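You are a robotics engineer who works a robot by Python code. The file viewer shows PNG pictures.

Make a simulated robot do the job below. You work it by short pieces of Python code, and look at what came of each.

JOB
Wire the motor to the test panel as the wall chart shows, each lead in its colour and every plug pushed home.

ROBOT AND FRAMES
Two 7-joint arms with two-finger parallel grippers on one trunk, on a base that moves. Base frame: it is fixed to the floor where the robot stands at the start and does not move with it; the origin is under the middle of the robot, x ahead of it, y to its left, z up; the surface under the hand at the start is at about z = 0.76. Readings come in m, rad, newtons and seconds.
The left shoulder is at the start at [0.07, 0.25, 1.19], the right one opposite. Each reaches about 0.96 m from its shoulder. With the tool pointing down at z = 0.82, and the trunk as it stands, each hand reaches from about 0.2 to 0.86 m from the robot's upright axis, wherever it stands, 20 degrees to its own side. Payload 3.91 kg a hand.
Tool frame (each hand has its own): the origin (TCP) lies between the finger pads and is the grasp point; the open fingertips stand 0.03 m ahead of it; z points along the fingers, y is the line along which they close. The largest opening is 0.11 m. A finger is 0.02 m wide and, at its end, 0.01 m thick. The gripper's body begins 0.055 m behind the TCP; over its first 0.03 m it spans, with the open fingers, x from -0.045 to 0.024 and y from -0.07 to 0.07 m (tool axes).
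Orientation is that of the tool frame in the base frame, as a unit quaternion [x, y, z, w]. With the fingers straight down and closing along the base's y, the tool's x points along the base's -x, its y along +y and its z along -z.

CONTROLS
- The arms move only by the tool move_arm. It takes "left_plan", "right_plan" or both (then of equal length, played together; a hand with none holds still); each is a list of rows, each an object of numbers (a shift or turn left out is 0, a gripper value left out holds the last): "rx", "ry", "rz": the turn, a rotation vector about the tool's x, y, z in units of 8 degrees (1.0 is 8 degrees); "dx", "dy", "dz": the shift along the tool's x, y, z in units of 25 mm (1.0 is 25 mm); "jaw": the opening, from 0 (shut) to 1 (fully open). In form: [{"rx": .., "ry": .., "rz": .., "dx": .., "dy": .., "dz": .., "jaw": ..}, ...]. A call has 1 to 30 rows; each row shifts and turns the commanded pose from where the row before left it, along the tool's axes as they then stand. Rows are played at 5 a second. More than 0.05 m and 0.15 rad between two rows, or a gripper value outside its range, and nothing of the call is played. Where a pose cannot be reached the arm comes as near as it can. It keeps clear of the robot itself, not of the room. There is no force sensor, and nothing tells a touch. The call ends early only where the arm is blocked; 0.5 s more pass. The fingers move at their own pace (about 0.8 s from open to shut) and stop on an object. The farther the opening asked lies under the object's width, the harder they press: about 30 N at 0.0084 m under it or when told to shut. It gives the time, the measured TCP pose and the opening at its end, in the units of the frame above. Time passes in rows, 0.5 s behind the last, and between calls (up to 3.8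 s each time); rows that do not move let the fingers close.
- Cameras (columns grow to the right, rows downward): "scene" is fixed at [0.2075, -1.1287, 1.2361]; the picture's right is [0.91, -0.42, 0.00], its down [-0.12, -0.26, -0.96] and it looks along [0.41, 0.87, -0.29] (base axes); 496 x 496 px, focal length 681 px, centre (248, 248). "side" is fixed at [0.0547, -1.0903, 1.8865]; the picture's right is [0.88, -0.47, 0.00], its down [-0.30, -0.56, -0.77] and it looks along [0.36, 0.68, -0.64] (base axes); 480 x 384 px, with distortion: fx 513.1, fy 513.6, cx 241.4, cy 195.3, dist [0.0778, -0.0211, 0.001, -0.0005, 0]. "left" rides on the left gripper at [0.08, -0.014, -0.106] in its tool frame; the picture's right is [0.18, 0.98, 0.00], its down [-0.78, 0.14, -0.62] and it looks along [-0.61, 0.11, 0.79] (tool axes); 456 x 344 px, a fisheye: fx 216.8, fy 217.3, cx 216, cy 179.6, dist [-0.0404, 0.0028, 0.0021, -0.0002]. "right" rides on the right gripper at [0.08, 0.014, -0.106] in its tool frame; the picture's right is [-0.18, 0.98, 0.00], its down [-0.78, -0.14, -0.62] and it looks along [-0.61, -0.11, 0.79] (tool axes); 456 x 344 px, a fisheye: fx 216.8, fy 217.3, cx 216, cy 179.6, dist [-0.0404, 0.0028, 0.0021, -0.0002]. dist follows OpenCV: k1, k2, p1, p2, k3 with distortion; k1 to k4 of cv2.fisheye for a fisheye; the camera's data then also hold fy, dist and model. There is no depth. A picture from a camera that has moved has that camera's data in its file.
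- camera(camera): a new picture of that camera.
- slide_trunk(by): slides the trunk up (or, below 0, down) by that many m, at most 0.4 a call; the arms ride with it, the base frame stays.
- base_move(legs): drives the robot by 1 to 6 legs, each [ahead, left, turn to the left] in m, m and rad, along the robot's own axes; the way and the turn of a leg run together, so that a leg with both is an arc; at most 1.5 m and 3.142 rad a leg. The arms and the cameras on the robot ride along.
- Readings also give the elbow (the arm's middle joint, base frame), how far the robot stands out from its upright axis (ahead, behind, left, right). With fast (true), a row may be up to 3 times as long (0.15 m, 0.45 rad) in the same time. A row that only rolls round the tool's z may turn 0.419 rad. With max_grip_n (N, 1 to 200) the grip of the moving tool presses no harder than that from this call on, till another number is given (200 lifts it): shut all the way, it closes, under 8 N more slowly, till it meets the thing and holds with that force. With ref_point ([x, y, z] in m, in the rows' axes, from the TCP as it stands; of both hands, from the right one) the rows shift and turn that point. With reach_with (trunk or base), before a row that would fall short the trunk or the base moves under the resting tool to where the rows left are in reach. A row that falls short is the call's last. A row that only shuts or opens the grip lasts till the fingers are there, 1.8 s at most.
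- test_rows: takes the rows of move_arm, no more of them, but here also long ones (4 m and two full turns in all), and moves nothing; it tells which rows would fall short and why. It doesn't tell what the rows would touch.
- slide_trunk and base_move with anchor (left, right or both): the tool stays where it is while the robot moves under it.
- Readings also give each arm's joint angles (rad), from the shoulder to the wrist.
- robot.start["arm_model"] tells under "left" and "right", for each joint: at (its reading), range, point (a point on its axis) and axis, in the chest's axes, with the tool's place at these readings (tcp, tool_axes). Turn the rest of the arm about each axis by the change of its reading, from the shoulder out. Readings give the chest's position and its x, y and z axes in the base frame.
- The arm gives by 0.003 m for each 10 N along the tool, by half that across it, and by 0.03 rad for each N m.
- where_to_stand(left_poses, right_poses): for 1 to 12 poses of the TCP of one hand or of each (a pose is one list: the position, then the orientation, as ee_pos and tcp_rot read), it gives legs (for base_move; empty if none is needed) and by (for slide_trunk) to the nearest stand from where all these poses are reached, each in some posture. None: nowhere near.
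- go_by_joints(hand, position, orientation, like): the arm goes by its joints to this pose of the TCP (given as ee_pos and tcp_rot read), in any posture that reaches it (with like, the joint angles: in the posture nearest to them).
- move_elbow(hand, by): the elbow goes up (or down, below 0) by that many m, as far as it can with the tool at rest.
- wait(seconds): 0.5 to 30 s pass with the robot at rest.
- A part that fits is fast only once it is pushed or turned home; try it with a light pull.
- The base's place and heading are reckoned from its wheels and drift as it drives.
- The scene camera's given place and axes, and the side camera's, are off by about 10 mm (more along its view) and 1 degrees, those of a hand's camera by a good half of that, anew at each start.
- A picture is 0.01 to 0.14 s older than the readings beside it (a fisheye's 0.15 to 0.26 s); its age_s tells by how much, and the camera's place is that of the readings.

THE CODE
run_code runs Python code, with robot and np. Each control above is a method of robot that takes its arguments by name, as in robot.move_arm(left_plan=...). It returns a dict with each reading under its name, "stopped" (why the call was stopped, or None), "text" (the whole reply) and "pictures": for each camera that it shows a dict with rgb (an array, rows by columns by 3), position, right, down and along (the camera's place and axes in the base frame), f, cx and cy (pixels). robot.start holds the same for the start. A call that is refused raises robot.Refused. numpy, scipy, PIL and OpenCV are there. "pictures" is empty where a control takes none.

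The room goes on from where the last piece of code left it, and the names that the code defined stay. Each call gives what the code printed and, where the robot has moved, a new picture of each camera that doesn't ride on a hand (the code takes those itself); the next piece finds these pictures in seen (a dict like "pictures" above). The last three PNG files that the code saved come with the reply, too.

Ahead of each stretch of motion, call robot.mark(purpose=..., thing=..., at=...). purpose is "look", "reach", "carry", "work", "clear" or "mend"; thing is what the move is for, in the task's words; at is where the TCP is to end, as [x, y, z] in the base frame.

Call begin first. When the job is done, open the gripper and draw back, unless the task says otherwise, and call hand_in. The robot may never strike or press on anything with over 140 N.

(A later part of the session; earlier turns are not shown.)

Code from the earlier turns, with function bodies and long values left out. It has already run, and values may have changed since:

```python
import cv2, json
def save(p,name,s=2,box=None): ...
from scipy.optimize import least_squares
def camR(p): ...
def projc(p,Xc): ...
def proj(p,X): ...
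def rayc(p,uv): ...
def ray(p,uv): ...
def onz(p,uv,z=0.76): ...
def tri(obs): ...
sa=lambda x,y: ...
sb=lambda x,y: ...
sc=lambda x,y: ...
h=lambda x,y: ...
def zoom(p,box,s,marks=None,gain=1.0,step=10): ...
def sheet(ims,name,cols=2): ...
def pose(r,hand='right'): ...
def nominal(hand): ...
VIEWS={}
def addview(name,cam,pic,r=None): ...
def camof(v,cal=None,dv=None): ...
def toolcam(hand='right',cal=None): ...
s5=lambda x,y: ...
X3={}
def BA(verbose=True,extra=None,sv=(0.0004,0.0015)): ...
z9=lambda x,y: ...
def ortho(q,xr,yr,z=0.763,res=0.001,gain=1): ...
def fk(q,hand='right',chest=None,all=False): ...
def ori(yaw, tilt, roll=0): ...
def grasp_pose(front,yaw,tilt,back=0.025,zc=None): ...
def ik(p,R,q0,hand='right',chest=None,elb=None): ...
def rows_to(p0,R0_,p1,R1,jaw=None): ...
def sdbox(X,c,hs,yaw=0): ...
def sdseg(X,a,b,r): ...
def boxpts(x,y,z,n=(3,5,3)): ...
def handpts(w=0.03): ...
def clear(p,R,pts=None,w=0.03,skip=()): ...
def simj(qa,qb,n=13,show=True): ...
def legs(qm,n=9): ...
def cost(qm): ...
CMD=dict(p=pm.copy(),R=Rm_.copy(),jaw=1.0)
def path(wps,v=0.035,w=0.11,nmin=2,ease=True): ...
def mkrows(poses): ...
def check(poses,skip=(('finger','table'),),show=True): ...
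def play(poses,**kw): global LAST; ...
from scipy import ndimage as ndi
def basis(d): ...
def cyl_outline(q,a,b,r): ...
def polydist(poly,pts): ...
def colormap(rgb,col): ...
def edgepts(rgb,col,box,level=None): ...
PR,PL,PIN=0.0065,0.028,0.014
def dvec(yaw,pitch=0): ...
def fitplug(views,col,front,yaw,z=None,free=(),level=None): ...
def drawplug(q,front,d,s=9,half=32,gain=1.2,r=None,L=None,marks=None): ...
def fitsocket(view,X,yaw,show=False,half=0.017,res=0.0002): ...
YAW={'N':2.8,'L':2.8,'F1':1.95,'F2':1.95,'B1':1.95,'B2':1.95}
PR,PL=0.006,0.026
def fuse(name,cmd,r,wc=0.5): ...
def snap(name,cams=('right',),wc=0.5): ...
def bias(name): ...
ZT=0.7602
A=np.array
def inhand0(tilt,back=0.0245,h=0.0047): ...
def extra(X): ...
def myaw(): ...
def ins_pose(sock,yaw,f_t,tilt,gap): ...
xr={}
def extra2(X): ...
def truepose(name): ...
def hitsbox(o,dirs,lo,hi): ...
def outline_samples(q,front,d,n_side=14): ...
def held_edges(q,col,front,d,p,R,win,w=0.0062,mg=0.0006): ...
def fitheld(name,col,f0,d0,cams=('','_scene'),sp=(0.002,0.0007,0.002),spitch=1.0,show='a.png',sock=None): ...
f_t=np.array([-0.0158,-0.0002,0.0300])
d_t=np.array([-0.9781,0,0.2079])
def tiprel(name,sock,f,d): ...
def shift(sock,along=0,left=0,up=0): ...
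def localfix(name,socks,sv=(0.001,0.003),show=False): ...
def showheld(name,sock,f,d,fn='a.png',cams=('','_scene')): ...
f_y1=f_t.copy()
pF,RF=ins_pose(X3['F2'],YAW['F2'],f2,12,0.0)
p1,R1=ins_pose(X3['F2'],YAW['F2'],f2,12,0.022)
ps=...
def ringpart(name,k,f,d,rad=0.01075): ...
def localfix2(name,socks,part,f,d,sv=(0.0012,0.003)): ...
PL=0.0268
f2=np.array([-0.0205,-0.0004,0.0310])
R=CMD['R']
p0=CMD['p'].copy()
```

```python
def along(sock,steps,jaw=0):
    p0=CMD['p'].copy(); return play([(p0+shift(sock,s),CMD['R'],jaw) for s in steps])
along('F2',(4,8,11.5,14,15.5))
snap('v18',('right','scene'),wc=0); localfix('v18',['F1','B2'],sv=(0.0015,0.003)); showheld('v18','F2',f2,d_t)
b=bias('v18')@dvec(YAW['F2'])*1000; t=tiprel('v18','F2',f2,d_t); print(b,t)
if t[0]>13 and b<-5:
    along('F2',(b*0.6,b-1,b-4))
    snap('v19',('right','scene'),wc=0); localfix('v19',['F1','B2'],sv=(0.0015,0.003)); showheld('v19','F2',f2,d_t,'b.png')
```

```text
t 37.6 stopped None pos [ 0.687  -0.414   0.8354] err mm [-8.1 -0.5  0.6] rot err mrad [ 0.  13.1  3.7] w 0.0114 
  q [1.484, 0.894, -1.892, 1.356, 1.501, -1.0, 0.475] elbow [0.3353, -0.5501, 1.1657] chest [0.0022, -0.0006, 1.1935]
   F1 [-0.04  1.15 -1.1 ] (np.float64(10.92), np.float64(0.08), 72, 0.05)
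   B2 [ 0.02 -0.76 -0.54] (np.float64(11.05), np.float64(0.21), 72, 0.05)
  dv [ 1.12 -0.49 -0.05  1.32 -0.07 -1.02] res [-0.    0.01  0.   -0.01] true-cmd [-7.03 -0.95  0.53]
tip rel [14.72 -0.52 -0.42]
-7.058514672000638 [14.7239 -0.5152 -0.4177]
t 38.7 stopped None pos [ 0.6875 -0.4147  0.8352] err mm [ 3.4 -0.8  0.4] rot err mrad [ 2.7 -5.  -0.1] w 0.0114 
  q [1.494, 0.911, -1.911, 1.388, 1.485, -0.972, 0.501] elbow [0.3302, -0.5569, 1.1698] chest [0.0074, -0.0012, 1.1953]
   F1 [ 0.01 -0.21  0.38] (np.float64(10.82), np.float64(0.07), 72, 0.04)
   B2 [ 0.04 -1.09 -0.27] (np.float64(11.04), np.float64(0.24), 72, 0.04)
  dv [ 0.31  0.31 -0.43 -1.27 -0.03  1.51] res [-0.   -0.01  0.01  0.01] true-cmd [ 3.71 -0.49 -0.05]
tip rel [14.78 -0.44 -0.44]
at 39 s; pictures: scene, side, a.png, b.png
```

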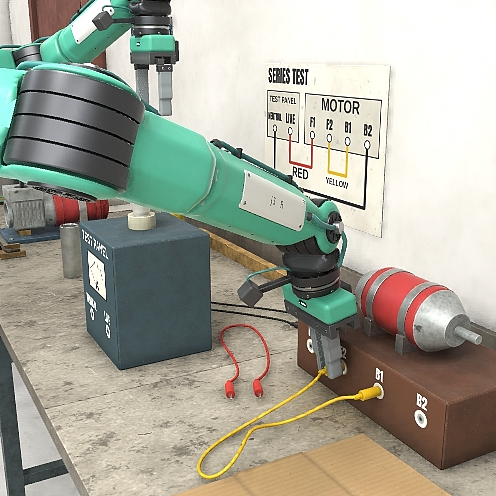

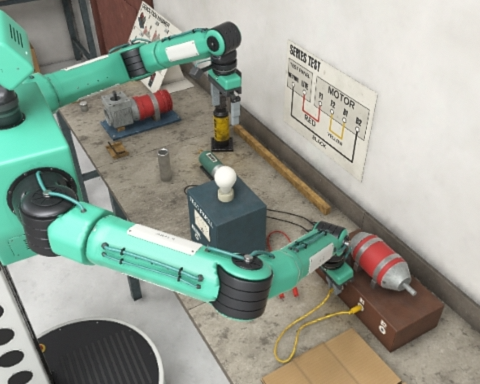

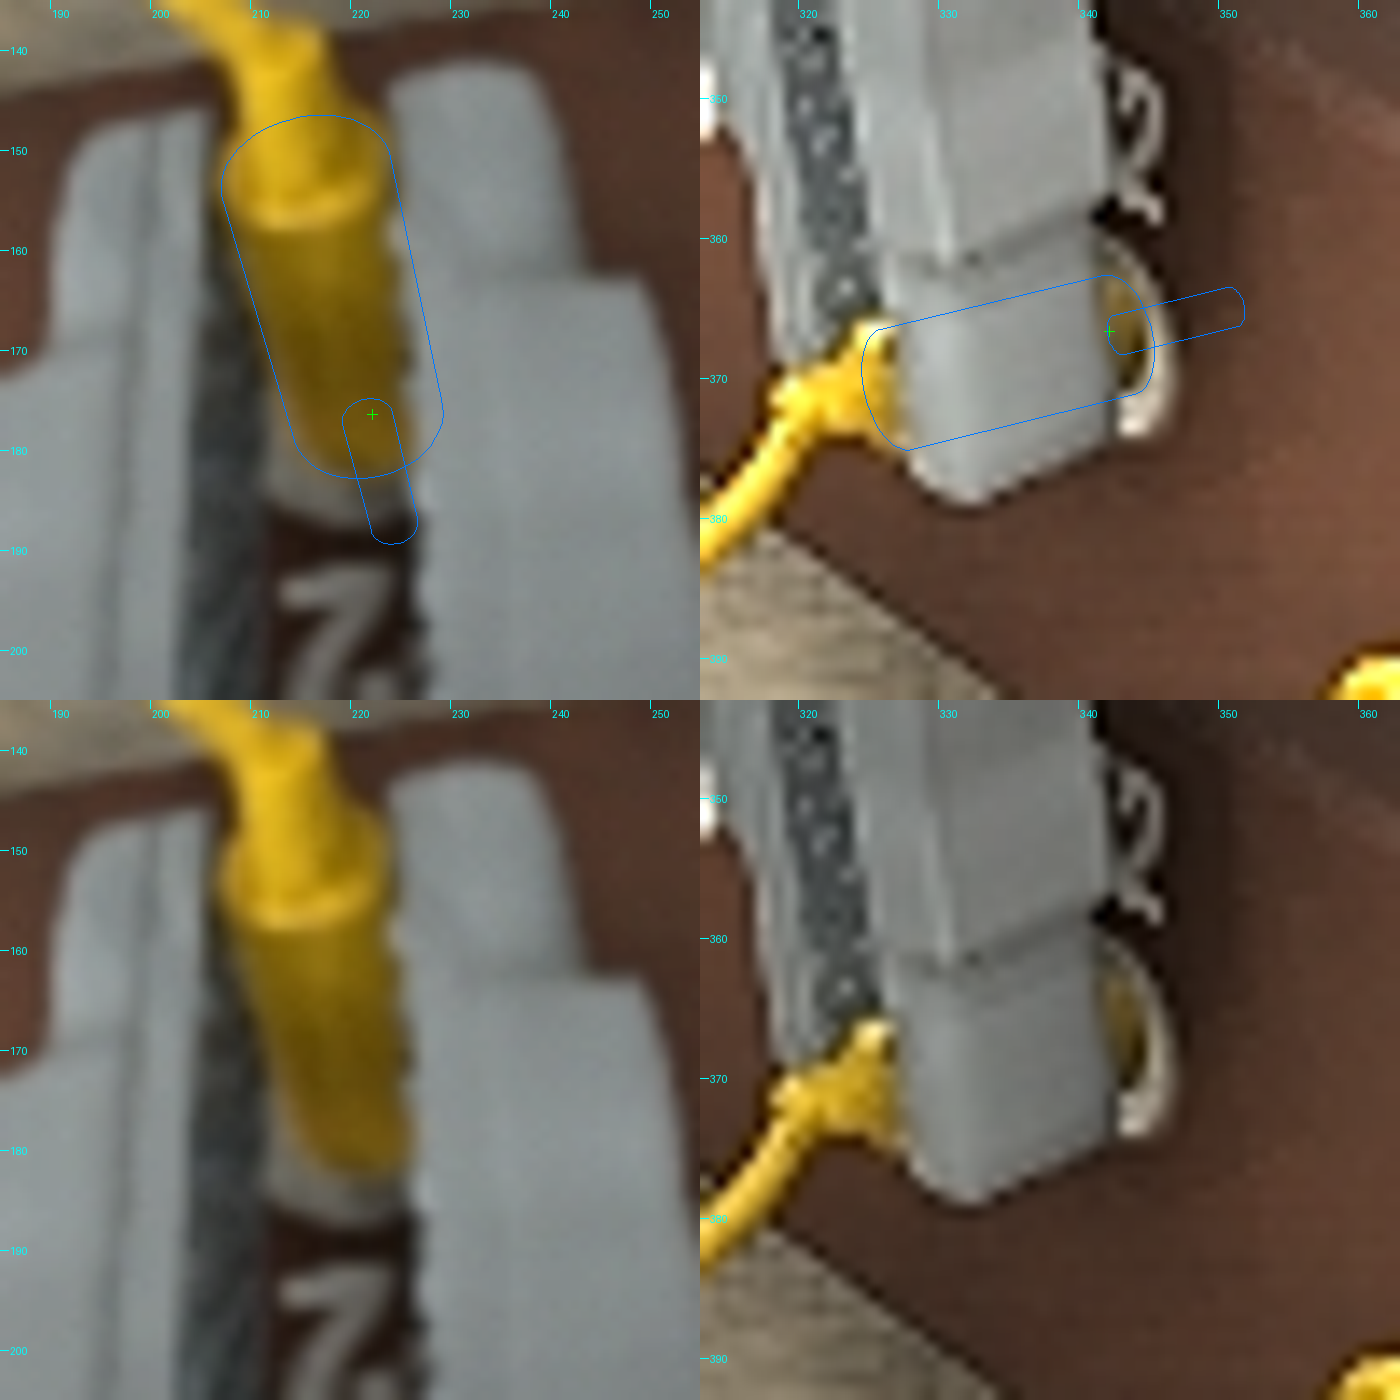

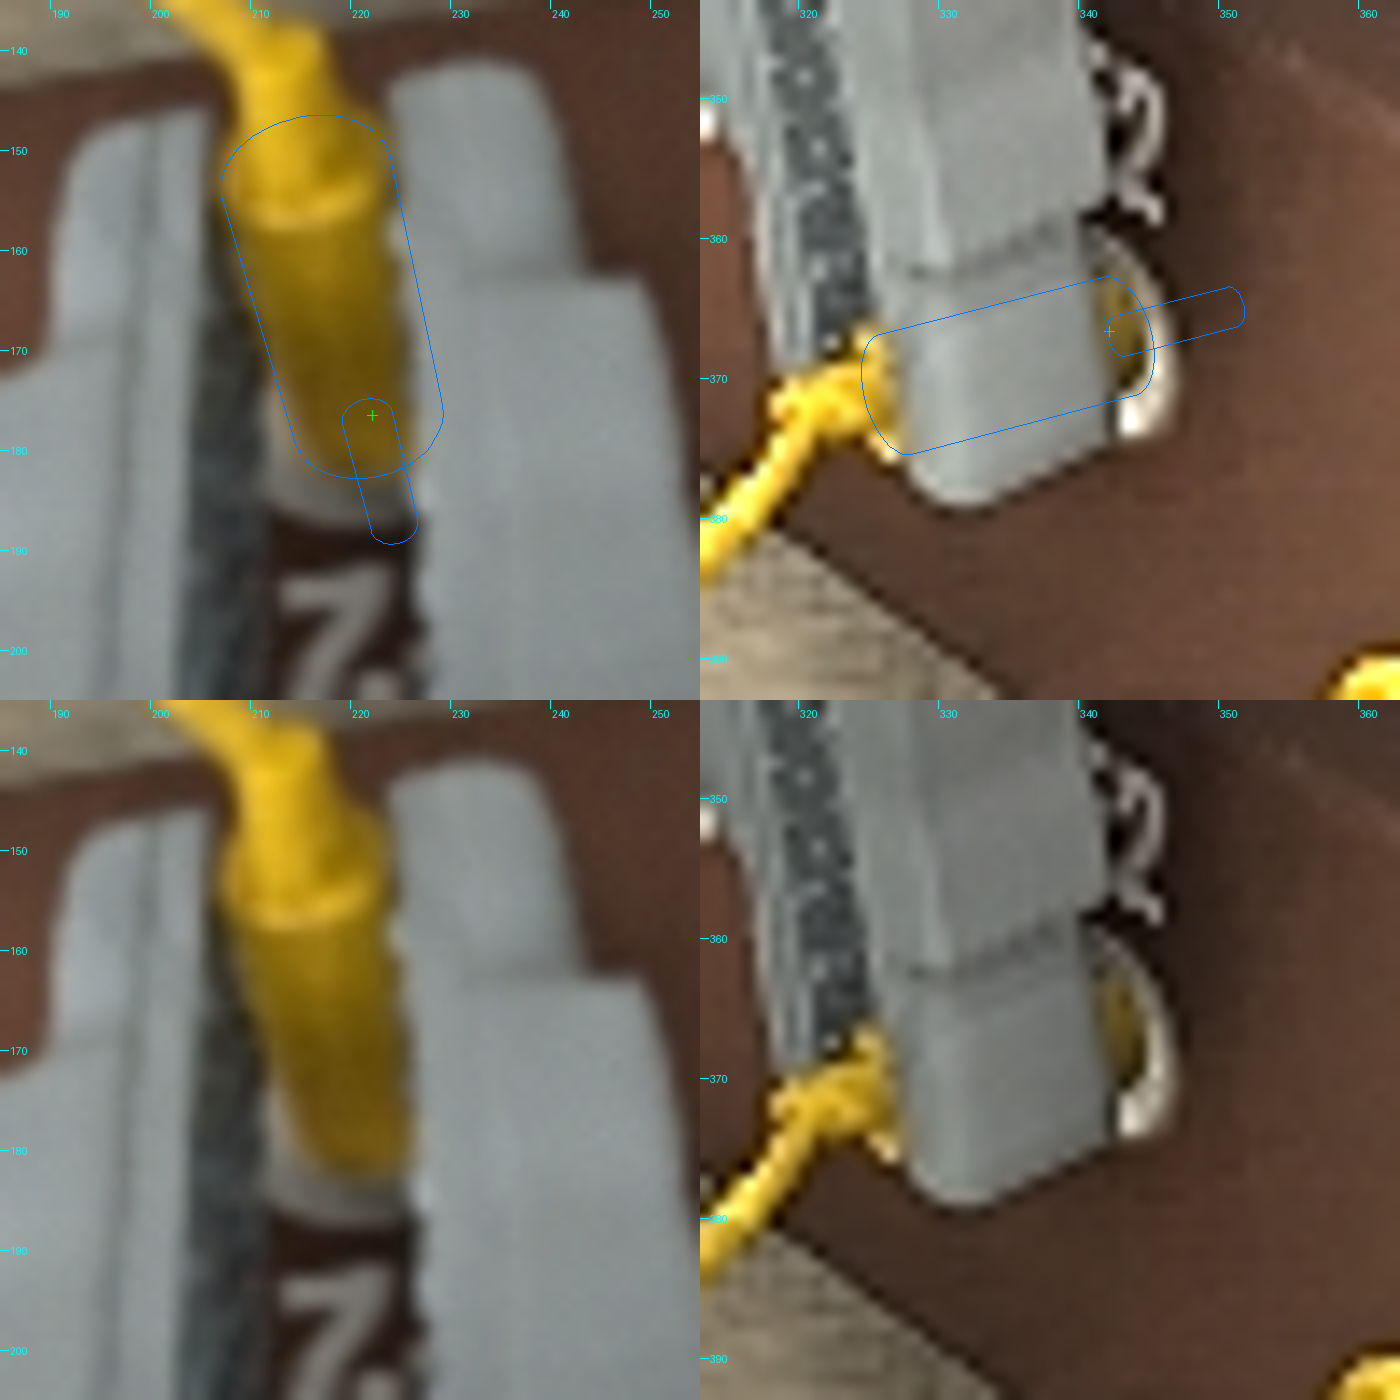

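```python
xr2=fitplug(['v16'],'r',xr['r2'][:2],-109.7); xr1=fitplug(['v7'],'r',xr['r1'][:2],-110)
pg,Rg=grasp_pose(xr2[:2],xr2[3],12,back=0.0245,zc=ZT+0.0002)
p0=CMD['p'].copy(); R=CMD['R']
def release(sock,fw=2.5,up=1.0):
    p0=CMD['p'].copy(); R=CMD['R']
    return [(p0+shift(sock,fw),R,0.27),(p0+shift(sock,fw),R,0.27),(p0+shift(sock,-3,0,8*up),R,0.27),(p0+shift(sock,-12,0,24*up),R,0.27),(p0+shift(sock,-27,0,45*up),R,0.27)]
rel=release('F2')
robot.mark(purpose='clear',thing='yellow plug in socket F2',at=[float(v) for v in rel[-1][0]])
play(rel); snap('v20',('right','scene'))
sheet([drawplug(camof('v20_scene'),X3['F2'],dvec(YAW['F2']),half=20,s=14,gain=1),drawplug(camof('v20_scene'),X3['B1'],dvec(YAW['F2']),half=20,s=14,gain=1)],'b.png')
robot.mark(purpose='reach',thing='red lead, first plug',at=[float(v) for v in pg])
ps=path([(A([0.625,-0.385,0.885]),ori(-45,12),0.27),(pg+[-0.003,-0.015,0.065],ori(-100,12),0.27),(pg+[0,0,0.02],Rg,0.27)],v=0.035,w=0.125); check(ps)
```

```text
plug [   0.6121   -0.3561    0.7662 -110.2664    0.006     0.0268    0.    ] rms 0.17 206
plug [   0.5743   -0.3421    0.7662 -110.0451    0.006     0.0268    0.    ] rms 0.29 137
t 40.1 stopped None pos [ 0.656  -0.4151  0.8792] err mm [-1.1 -0.3 -0.6] rot err mrad [-5.5 -3.1  1.1] w 0.0298 
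  q [1.564, 1.004, -1.894, 1.543, 1.452, -1.059, 0.557] elbow [0.3033, -0.5788, 1.1885] chest [0.0047, -0.0017, 1.1951]
[ 0.654 -0.413  0.881] [ 1.57  1.   -1.89  1.56  1.45 -1.08  0.62] 0.0 elb [ 0.3  -0.58  1.18] [(0.043, 'finger', 'mbox'), (0.06, 'block', 'motor')]
[ 0.648 -0.408  0.882] [ 1.58  1.01 -1.9   1.59  1.42 -1.1   0.78] 0.0 elb [ 0.3  -0.58  1.18] [(0.046, 'finger', 'mbox'), (0.063, 'block', 'motor')]
[ 0.642 -0.404  0.884] [ 1.58  1.01 -1.9   1.61  1.39 -1.12  0.93] 0.0 elb [ 0.3  -0.58  1.19] [(0.05, 'finger', 'mbox'), (0.066, 'block', 'motor')]
[ 0.637 -0.4    0.884] [ 1.59  1.   -1.9   1.64  1.36 -1.15  1.08] 0.0 elb [ 0.31 -0.58  1.19] [(0.052, 'finger', 'mbox'), (0.07, 'block', 'motor')]
[ 0.632 -0.395  0.885] [ 1.59  1.   -1.9   1.65  1.35 -1.18  1.23] 0.0 elb [ 0.31 -0.58  1.19] [(0.055, 'finger', 'mbox'), (0.073, 'block', 'motor')]
[ 0.629 -0.391  0.885] [ 1.59  0.99 -1.9   1.67  1.33 -1.2   1.37] 0.0 elb [ 0.31 -0.57  1.19] [(0.057, 'finger', 'mbox'), (0.075, 'block', 'motor')]
[ 0.626 -0.387  0.885] [ 1.59  0.97 -1.9   1.67  1.33 -1.23  1.51] 0.0 elb [ 0.31 -0.57  1.19] [(0.058, 'finger', 'mbox'), (0.074, 'body', 'motor')]
[ 0.624 -0.383  0.885] [ 1.58  0.96 -1.9   1.67  1.33 -1.26  1.64] 0.0 elb [ 0.32 -0.57  1.19] [(0.059, 'finger', 'mbox'), (0.071, 'body', 'motor')]
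[ 0.622 -0.379  0.884] [ 1.58  0.95 -1.9   1.67  1.33 -1.29  1.76] 0.0 elb [ 0.32 -0.56  1.19] [(0.06, 'finger', 'mbox'), (0.066, 'cam', 'panel')]
[ 0.621 -0.375  0.882] [ 1.58  0.93 -1.89  1.66  1.33 -1.31  1.88] 0.0 elb [ 0.33 -0.56  1.18] [(0.058, 'cam', 'panel'), (0.062, 'finger', 'mbox')]
[ 0.619 -0.372  0.88 ] [ 1.57  0.92 -1.89  1.65  1.34 -1.34  2.  ] 0.0 elb [ 0.33 -0.56  1.18] [(0.052, 'cam', 'panel'), (0.061, 'body', 'motor')]
[ 0.618 -0.369  0.877] [ 1.56  0.9  -1.89  1.64  1.35 -1.36  2.12] 0.0 elb [ 0.34 -0.55  1.18] [(0.048, 'cam', 'panel'), (0.059, 'body', 'motor')]
[ 0.617 -0.365  0.872] [ 1.55  0.89 -1.88  1.63  1.37 -1.37  2.24] 0.0 elb [ 0.34 -0.55  1.18] [(0.047, 'cam', 'panel'), (0.057, 'body', 'motor')]
[ 0.617 -0.36   0.867] [ 1.54  0.87 -1.88  1.61  1.38 -1.39  2.36] 0.0 elb [ 0.35 -0.54  1.17] [(0.043, 'cam', 'panel'), (0.057, 'body', 'motor')]
[ 0.616 -0.355  0.86 ] [ 1.52  0.85 -1.87  1.59  1.39 -1.4   2.47] 0.0 elb [ 0.35 -0.54  1.17] [(0.039, 'cam', 'panel'), (0.057, 'body', 'motor')]
[ 0.617 -0.347  0.847] [ 1.5   0.82 -1.87  1.56  1.4  -1.39  2.59] 0.0 elb [ 0.36 -0.53  1.16] [(0.04, 'cam', 'panel'), (0.051, 'body', 'mbox')]
[ 0.619 -0.34   0.823] [ 1.46  0.79 -1.87  1.51  1.4  -1.37  2.67] 0.0 elb [ 0.37 -0.52  1.15] [(0.028, 'body', 'mbox'), (0.047, 'cam', 'panel')]
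[ 0.619 -0.336  0.812] [ 1.44  0.77 -1.87  1.49  1.4  -1.36  2.7 ] 0.0 elb [ 0.37 -0.52  1.14] [(0.019, 'body', 'mbox'), (0.051, 'cam', 'panel')]
18 rows; worst (0.019, 'body', 'mbox')
at 40 s; pictures: scene, side, b.png
```

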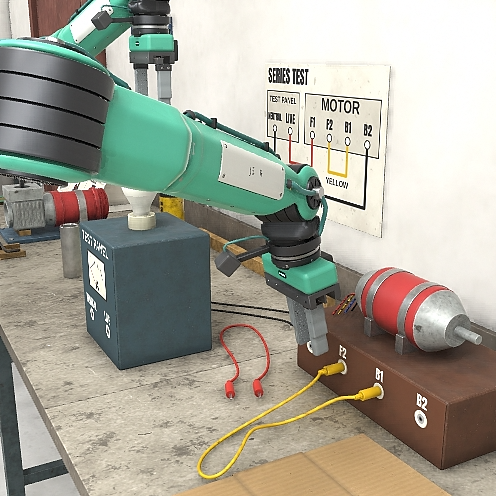

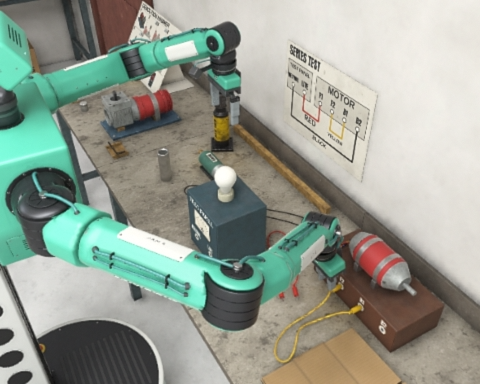

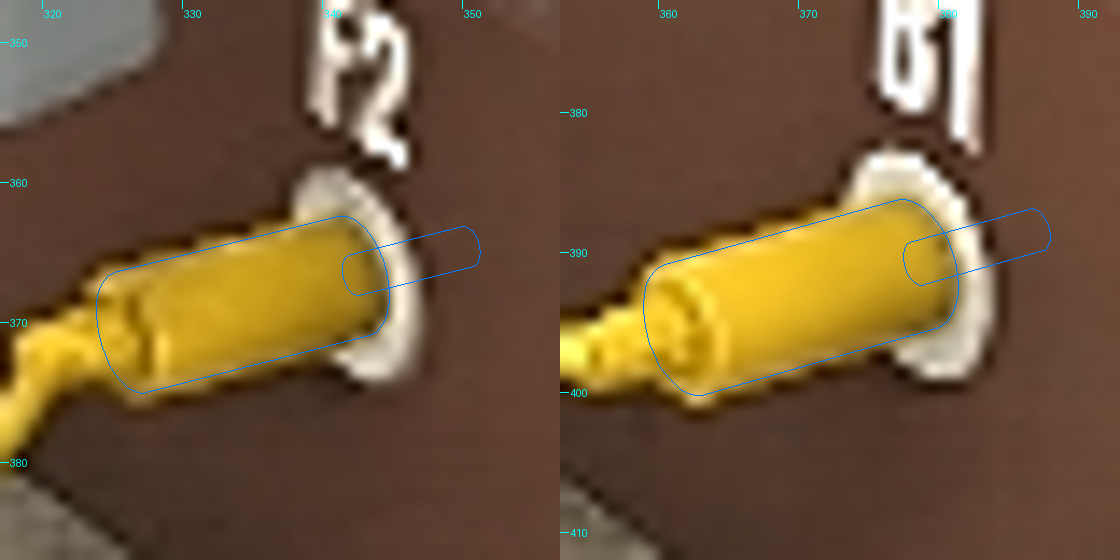

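```python
print(robot.test_rows(right_plan=mkrows(ps))['text'])
play(ps); snap('v21',('right','scene'))
try: localfix('v21',['F1'],sv=(0.0008,0.002))
except Exception as e: print('no fix',e)
VIEWS['v21']['dv']=np.zeros(6)
x=fitplug(['v21'],'r',xr2[:2],xr2[3]); xb=fitplug(['v21'],'r',xr1[:2],xr1[3])
sheet([drawplug(camof('v21'),x[:3],dvec(x[3]),half=45,s=7),zoom(VIEWS['v21']['pic'],(0,0,456,344),2,step=50)],'a.png')
```

```text
every row is in reach
t 44.1 stopped None pos [ 0.6196 -0.3368  0.8112] err mm [ 0.2 -0.3 -0.6] rot err mrad [-0.6 -0.1 -2. ] w 0.0298 
  q [1.44, 0.77, -1.888, 1.491, 1.405, -1.342, 2.71] elbow [0.3668, -0.5152, 1.1503] chest [0.0055, -0.0008, 1.1952]
   F1 [ 0.1  -3.   -3.89] (np.float64(11.25), np.float64(0.33), 72, 0.06)
  dv [ 1.36 -0.11  0.76  0.01 -0.45 -0.09] res [ 0.02 -0.  ] true-cmd [ 1.46 -0.28  0.45]
plug [   0.6111   -0.3555    0.7662 -111.534     0.006     0.0268    0.    ] rms 0.33 199
plug [   0.574    -0.3406    0.7662 -110.5194    0.006     0.0268    0.    ] rms 0.22 161
at 44 s; pictures: scene, side, a.png
```

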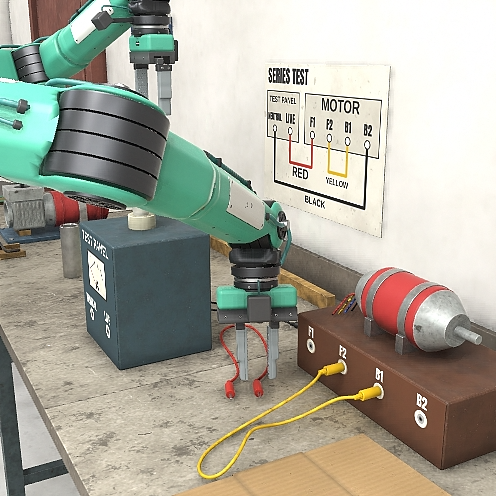

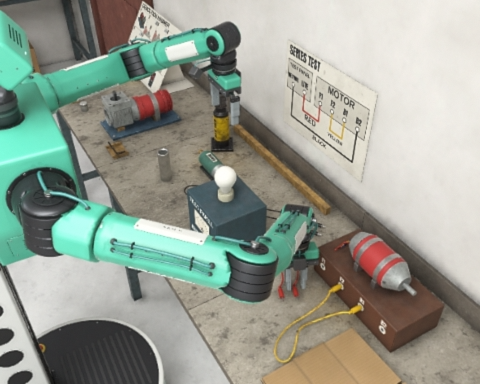

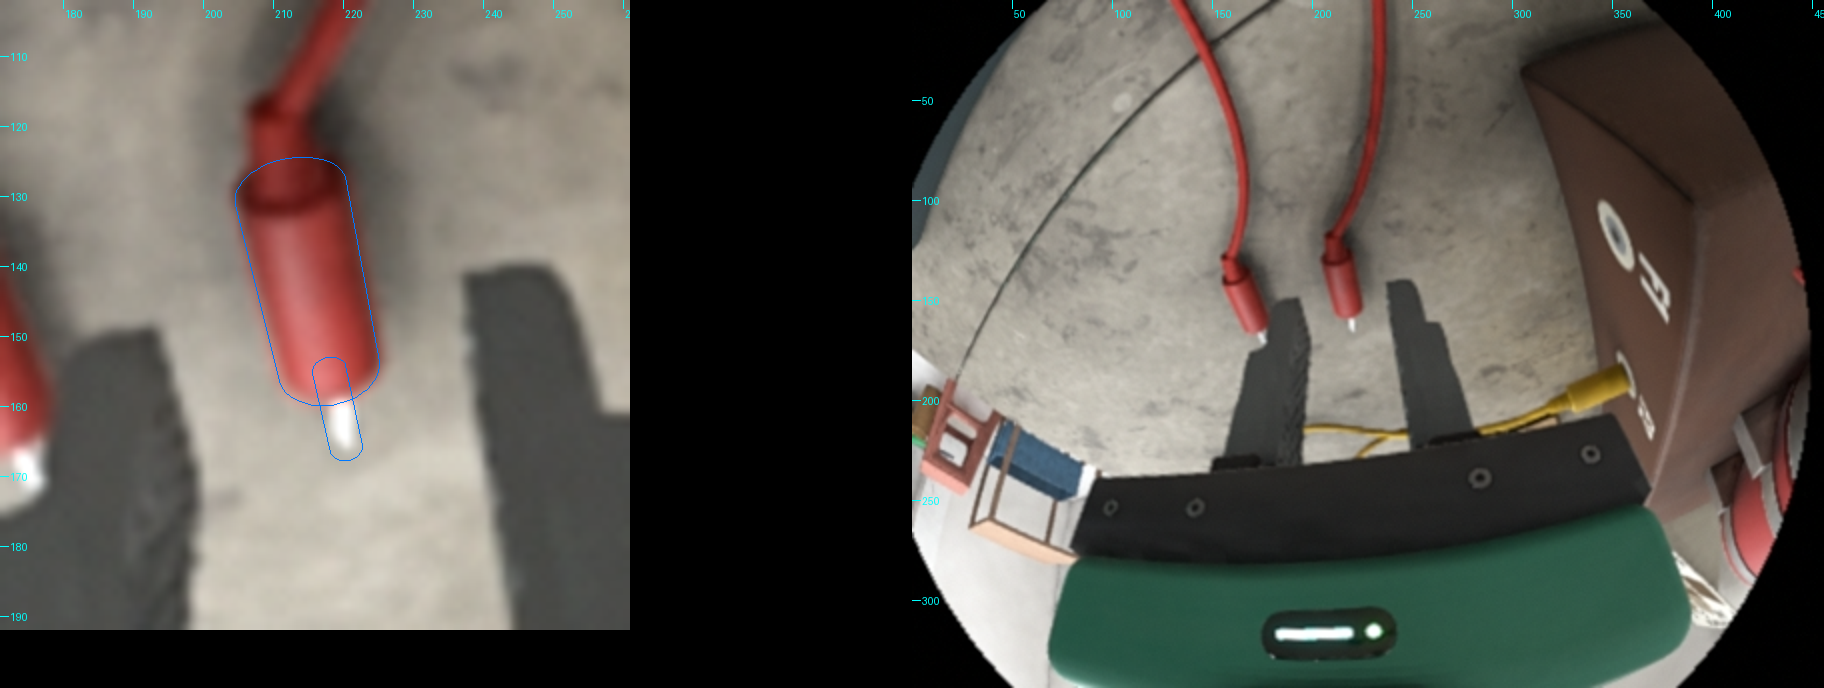

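```python
pg,Rg=grasp_pose(x[:2],-110.6,12,back=0.0245,zc=ZT+0.0002); pg=pg-bias('v21')*[1,1,0]; print(pg)
play(path([(pg,Rg,0.22)],v=0.01)+[(pg,Rg,0.0)]); snap('v22',('right','scene'),wc=0)
p,R=truepose('v22')
f3,d3,fr,dd=fitheld('v22','r',(f_y1+f2)/2,d_t,spitch=0.3); print(fr)
```

```text
[ 0.6184 -0.3357  0.7918]
t 45.9 stopped None pos [ 0.6184 -0.3371  0.7925] err mm [ 0.  -1.4  0.7] rot err mrad [ 2.9  4.2 -4. ] w 0.0115 
  q [1.407, 0.757, -1.887, 1.463, 1.396, -1.319, 2.71] elbow [0.3678, -0.5136, 1.1397] chest [0.0055, -0.0009, 1.1952]
held v22 delta [ 2.03 -0.13 -1.15 -0.02  0.24] sd [0.23 0.13 0.23 0.3  0.41] [69, 36] f_t [-0.0161 -0.0004  0.0293] dir [-0.3593 -0.9332 -0.0015]
[ 0.6101 -0.3573  0.7671]
at 46 s; pictures: scene, side, a.png
```

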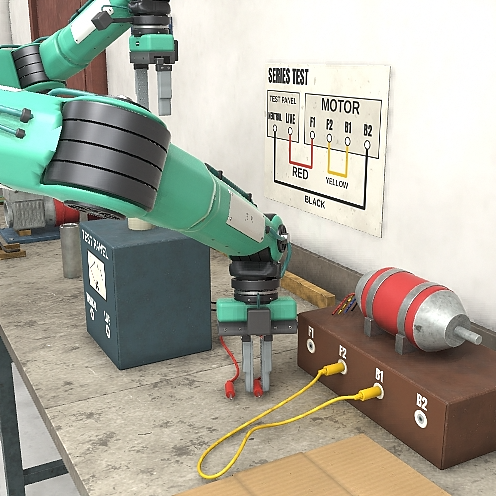

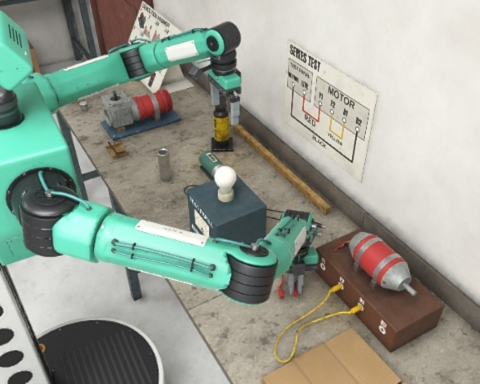

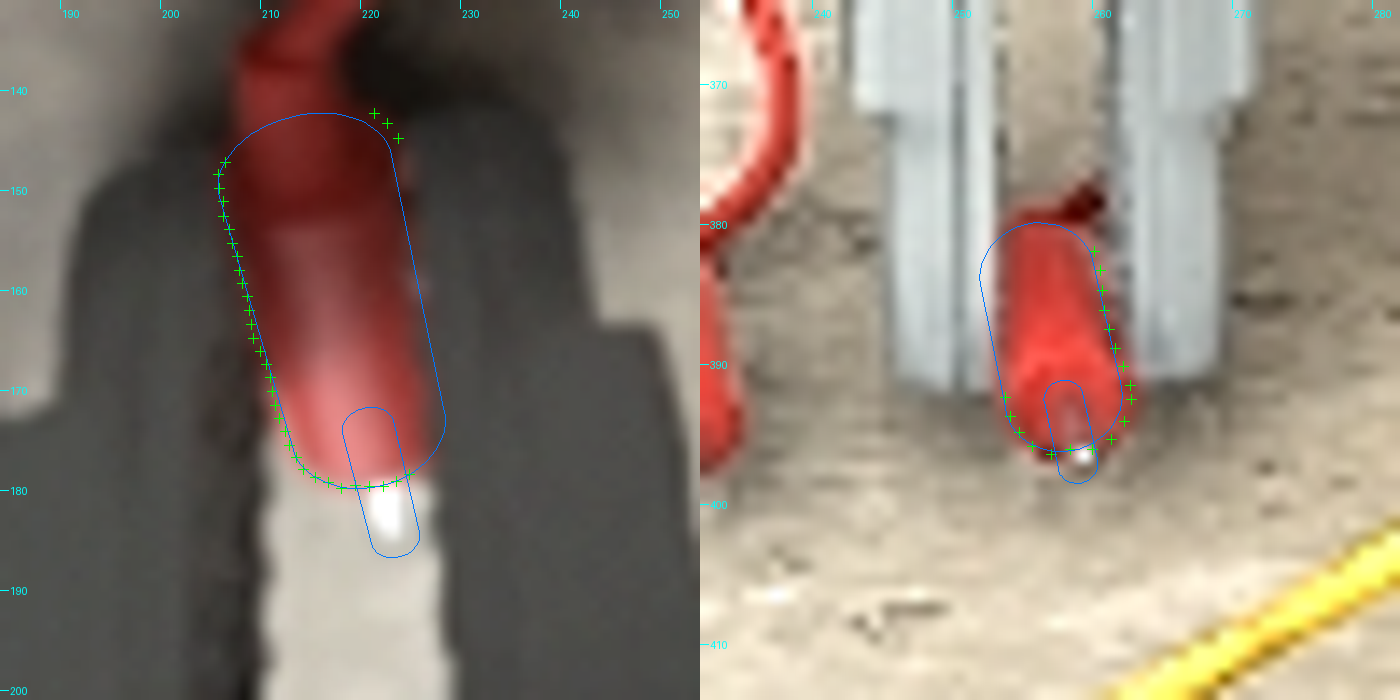

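```python
f3=np.array([-0.0165,-0.0003,0.0297])
pF,RF=ins_pose(X3['F1'],YAW['F1'],f3,12,0.0)
robot.mark(purpose='carry',thing='red lead, first plug, to socket F1',at=[float(v) for v in pF])
p1,R1=ins_pose(X3['F1'],YAW['F1'],f3,12,0.021)
ps=path([(CMD['p']+[0.003,0.0,0.035],ori(-100,12),0),(A([0.635,-0.335,0.85]),ori(-45,12),0),(p1+shift('F1',-18,0,2),R1,0),(p1,R1,0)],v=0.02,w=0.125); check(ps,show=False)
play(ps); snap('v23',('right','scene','side')); localfix('v23',['B2']); showheld('v23','F1',f3,d_t)
save(VIEWS['v23']['pic'],'r.png',2)
```

```text
19 rows; worst (0.011, 'cam', 'panel')
t 50.2 stopped None pos [ 0.6649 -0.3344  0.8349] err mm [-2.7  0.3 -0. ] rot err mrad [ 0.6  3.1 -0.3] w 0.0115 
  q [1.503, 0.845, -1.925, 1.522, 1.391, -1.004, 0.731] elbow [0.3505, -0.5362, 1.1733] chest [0.0055, -0.0007, 1.1969]
   B2 [-0.01  0.33  0.73] (np.float64(11.2), np.float64(0.36), 72, 0.05)
  dv [-0.15  0.06 -0.36  0.78  0.2  -0.3 ] res [ 0.   -0.01] true-cmd [-1.52  0.19 -0.36]
tip rel [-8.59  0.25 -0.47]
at 50 s; pictures: scene, side, a.png, r.png
```

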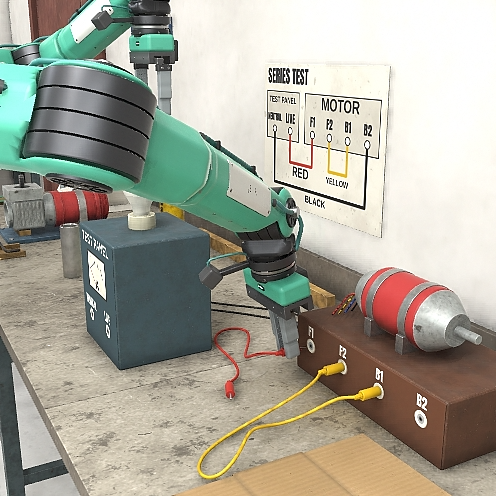

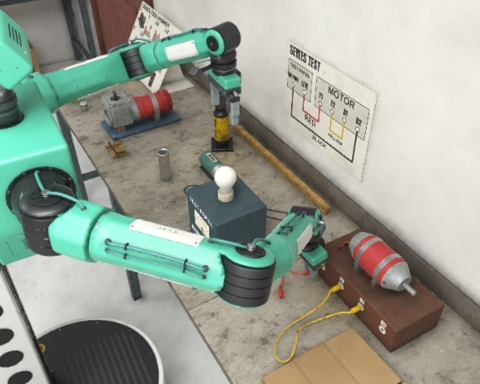

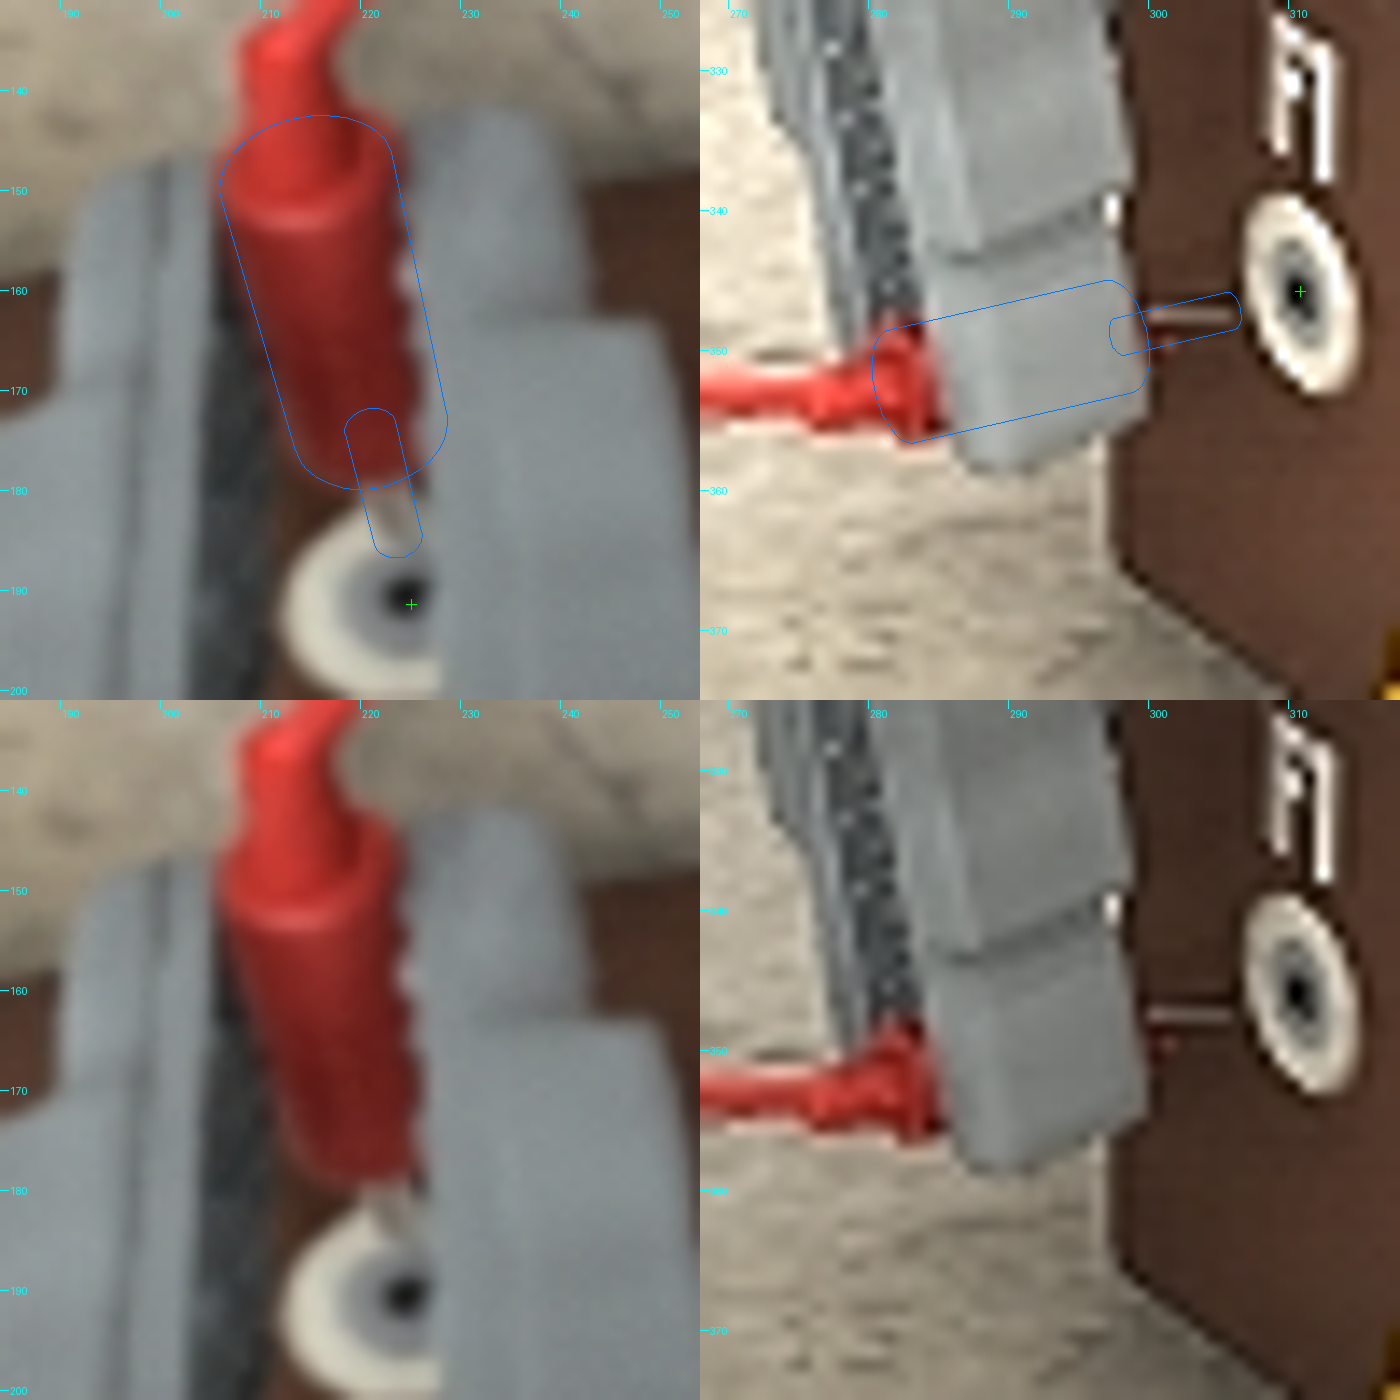

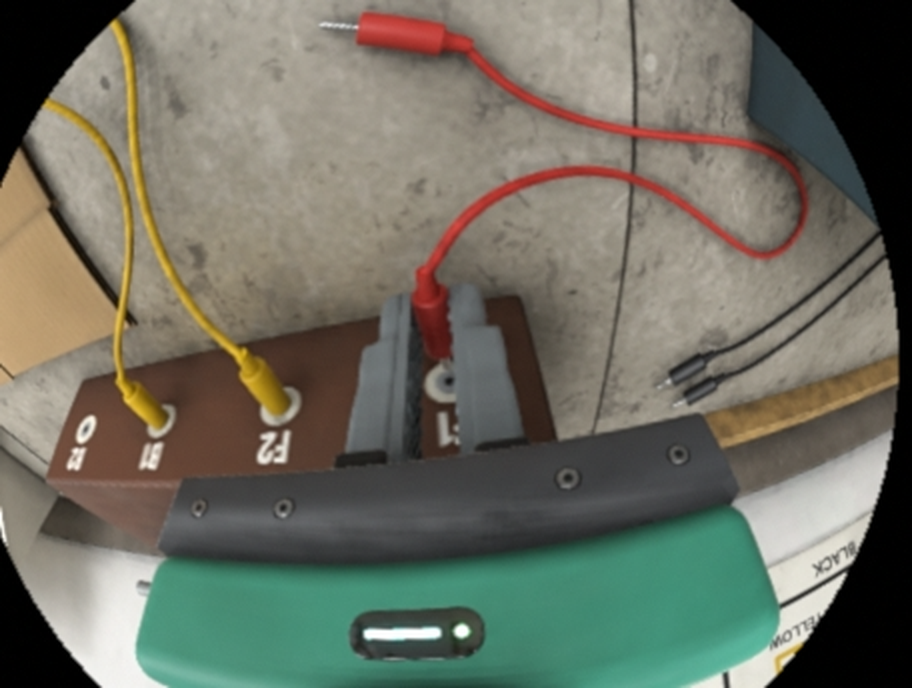

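```python
def holeuv(name,k):
    q=camof(name); c=proj(q,X3[k])[0]; x0,y0=int(c[0])-6,int(c[1])-6
    g=cv2.resize(q['rgb'][y0:y0+13,x0:x0+13].astype(np.float32).mean(2),None,fx=10,fy=10,interpolation=cv2.INTER_CUBIC)
    Y,X=np.mgrid[:130,:130]; X=(X+.5)/10+x0; Y=(Y+.5)/10+y0; m=np.hypot(X-c[0],Y-c[1])<4
    lo=g[m].min(); lv=lo+0.4*(np.percentile(g[m],85)-lo); lab,_=ndi.label((g<lv)&m); i=np.unravel_index(np.where(m,g,1e9).argmin(),g.shape); w=(lab==lab[i])*(lv-g)
    return np.array([(X*w).sum(),(Y*w).sum()])/w.sum()
print(holeuv('v8','B1'),proj(camof('v8'),X3['B1']),holeuv('v16','F2'),proj(camof('v16'),X3['F2']),holeuv('v7','F2'),proj(camof('v7'),X3['F2']))
def localfix3(name,socks,part,sv=(0.0012,0.003)):
    if socks: localfix(name,socks,sv)
    v=VIEWS[name]; obs=dict(v.get('obs',{})); obs[part]=holeuv(name,part)+[0.2,0.15]; print('  hole',obs[part])
    def fn(x):
        q=camof(v,None,x); return np.concatenate([((proj(q,X3[k])[0]-uv)/(0.2 if k==part else 0.15)) for k,uv in obs.items()]+[x[:3]/sv[0],x[3:]/sv[1]])
    s=least_squares(fn,np.zeros(6),x_scale=0.001); v['dv']=s.x; print('  dv',(s.x*1000).round(2),'res',(s.fun[:-6]*0.15).round(2),'true-cmd',(bias(name)*1000).round(2))
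localfix3('v23',['B2'],'F1'); t=tiprel('v23','F1',f3,d_t); print(t)
dl,du=-0.15-t[1],-0.3-t[2]; print(dl,du)
assert abs(dl)<1.2 and abs(du)<1.2
R=CMD['R']; p0=CMD['p'].copy()
robot.mark(purpose='work',thing='push the red plug home in socket F1',at=[float(v) for v in p0+shift('F1',22,dl,du)])
play([(p0+shift('F1',s,dl,du),R,0) for s in(3.5,7,10.5,13.5)])
snap('v24',('right','scene')); localfix('v24',['B2'],sv=(0.0015,0.002)); showheld('v24','F1',f3,d_t)
```

```text
[223.7714 187.3381] [[223.6641 187.4781]] [225.1918 192.6941] [[226.1048 192.8558]] [312.6764 190.173 ] [[312.7022 190.3798]]
   B2 [-0.01  0.33  0.73] (np.float64(11.2), np.float64(0.36), 72, 0.05)
  dv [-0.17  0.07 -0.4   0.61  0.16 -0.24] res [ 0.   -0.01] true-cmd [-1.54  0.2  -0.4 ]
  hole [224.808  190.7344]
  dv [ 0.14  0.26  0.17  2.57  0.01 -1.84] res [-0.   -0.04  0.01  0.04] true-cmd [-1.23  0.39  0.17]
[-8.2897  0.4287  0.0607]
-0.5786614283466968 -0.36069003794695326
t 51.5 stopped None pos [ 0.679  -0.3356  0.8357] err mm [-2.1 -0.8  1.2] rot err mrad [ 2.7  5.2 -2.1] w 0.0115 
  q [1.527, 0.817, -1.95, 1.475, 1.435, -0.995, 0.702] elbow [0.3544, -0.5291, 1.1742] chest [0.0032, -0.0001, 1.1907]
   B2 [-0.05  1.67  1.7 ] (np.float64(11.1), np.float64(0.45), 72, 0.03)
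  dv [-0.78 -0.05 -0.89  0.37  0.1  -0.33] res [-0.   -0.01] true-cmd [-1.85 -0.45 -0.31]
tip rel [ 4.53 -0.97 -0.82]
at 51 s; pictures: scene, side, a.png
```

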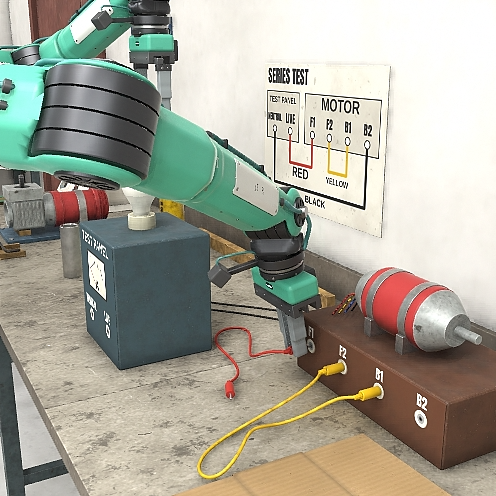

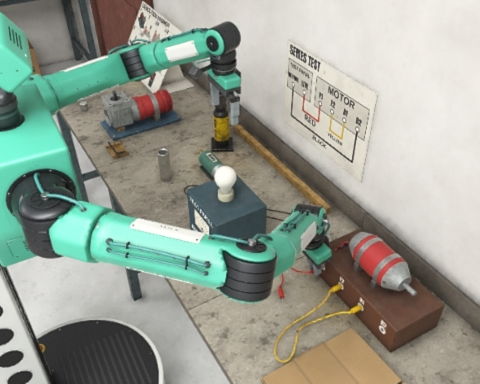

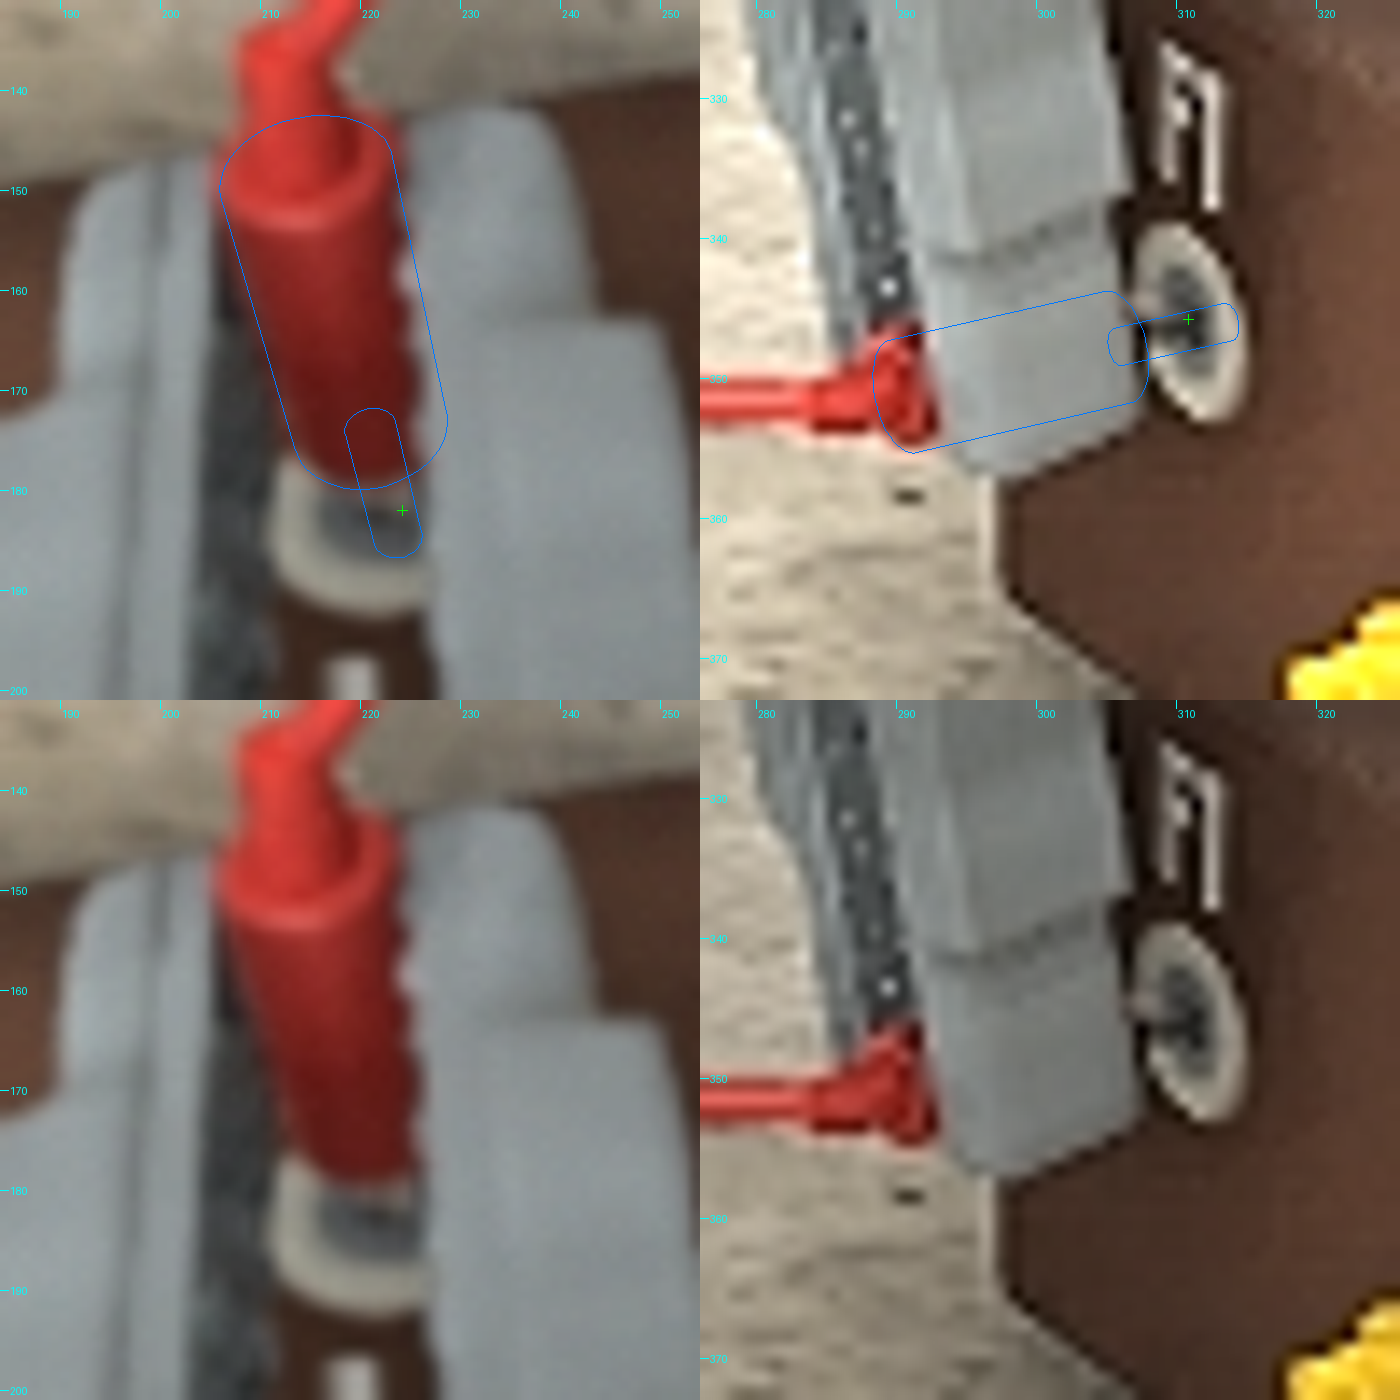

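```python
along('F1',(4,8,12,14.5,16.3))
snap('v25',('right','scene'),wc=0); localfix('v25',['B2'],sv=(0.001,0.002)); showheld('v25','F1',f3,d_t)
b=bias('v25')@dvec(YAW['F1'])*1000; t=tiprel('v25','F1',f3,d_t); print(b,t)
if t[0]>13 and b<-5:
    along('F1',(b*0.6,b-1,b-4))
    snap('v26',('right','scene'),wc=0); localfix('v26',['B2'],sv=(0.001,0.002)); showheld('v26','F1',f3,d_t,'b.png')
```

```text
t 52.5 stopped None pos [ 0.6879 -0.3338  0.8359] err mm [-9.5  0.5  1.4] rot err mrad [ 2.3 17.1 -0.1] w 0.0115 
  q [1.517, 0.787, -1.936, 1.419, 1.466, -1.011, 0.66] elbow [0.3645, -0.5211, 1.1671] chest [0.0016, -0.0002, 1.1911]
   B2 [ 0.05 -1.67 -0.06] (np.float64(11.35), np.float64(0.53), 72, 0.04)
  dv [ 0.46  0.41 -0.38  0.4  -0.    0.49] res [ 0.02 -0.  ] true-cmd [-9.08  0.88  0.98]
tip rel [13.4   0.65  0.12]
-9.044259533151951 [13.4019  0.6541  0.1205]
t 53.4 stopped None pos [ 0.689  -0.3352  0.8331] err mm [ 4.6 -0.5 -1.4] rot err mrad [ 0.9 -3.  -2.3] w 0.0115 
  q [1.52, 0.808, -1.936, 1.457, 1.429, -0.995, 0.696] elbow [0.3578, -0.5256, 1.1717] chest [0.0061, -0.0013, 1.1921]
   B2 [ 0.02 -0.46 -1.39] (np.float64(11.2), np.float64(0.55), 72, 0.05)
  dv [ 0.29 -0.22  0.86 -0.84 -0.13  0.25] res [-0.01  0.02] true-cmd [ 4.89 -0.72 -0.59]
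tip rel [14.69 -1.52 -0.85]
at 53 s; pictures: scene, side, a.png, b.png
```

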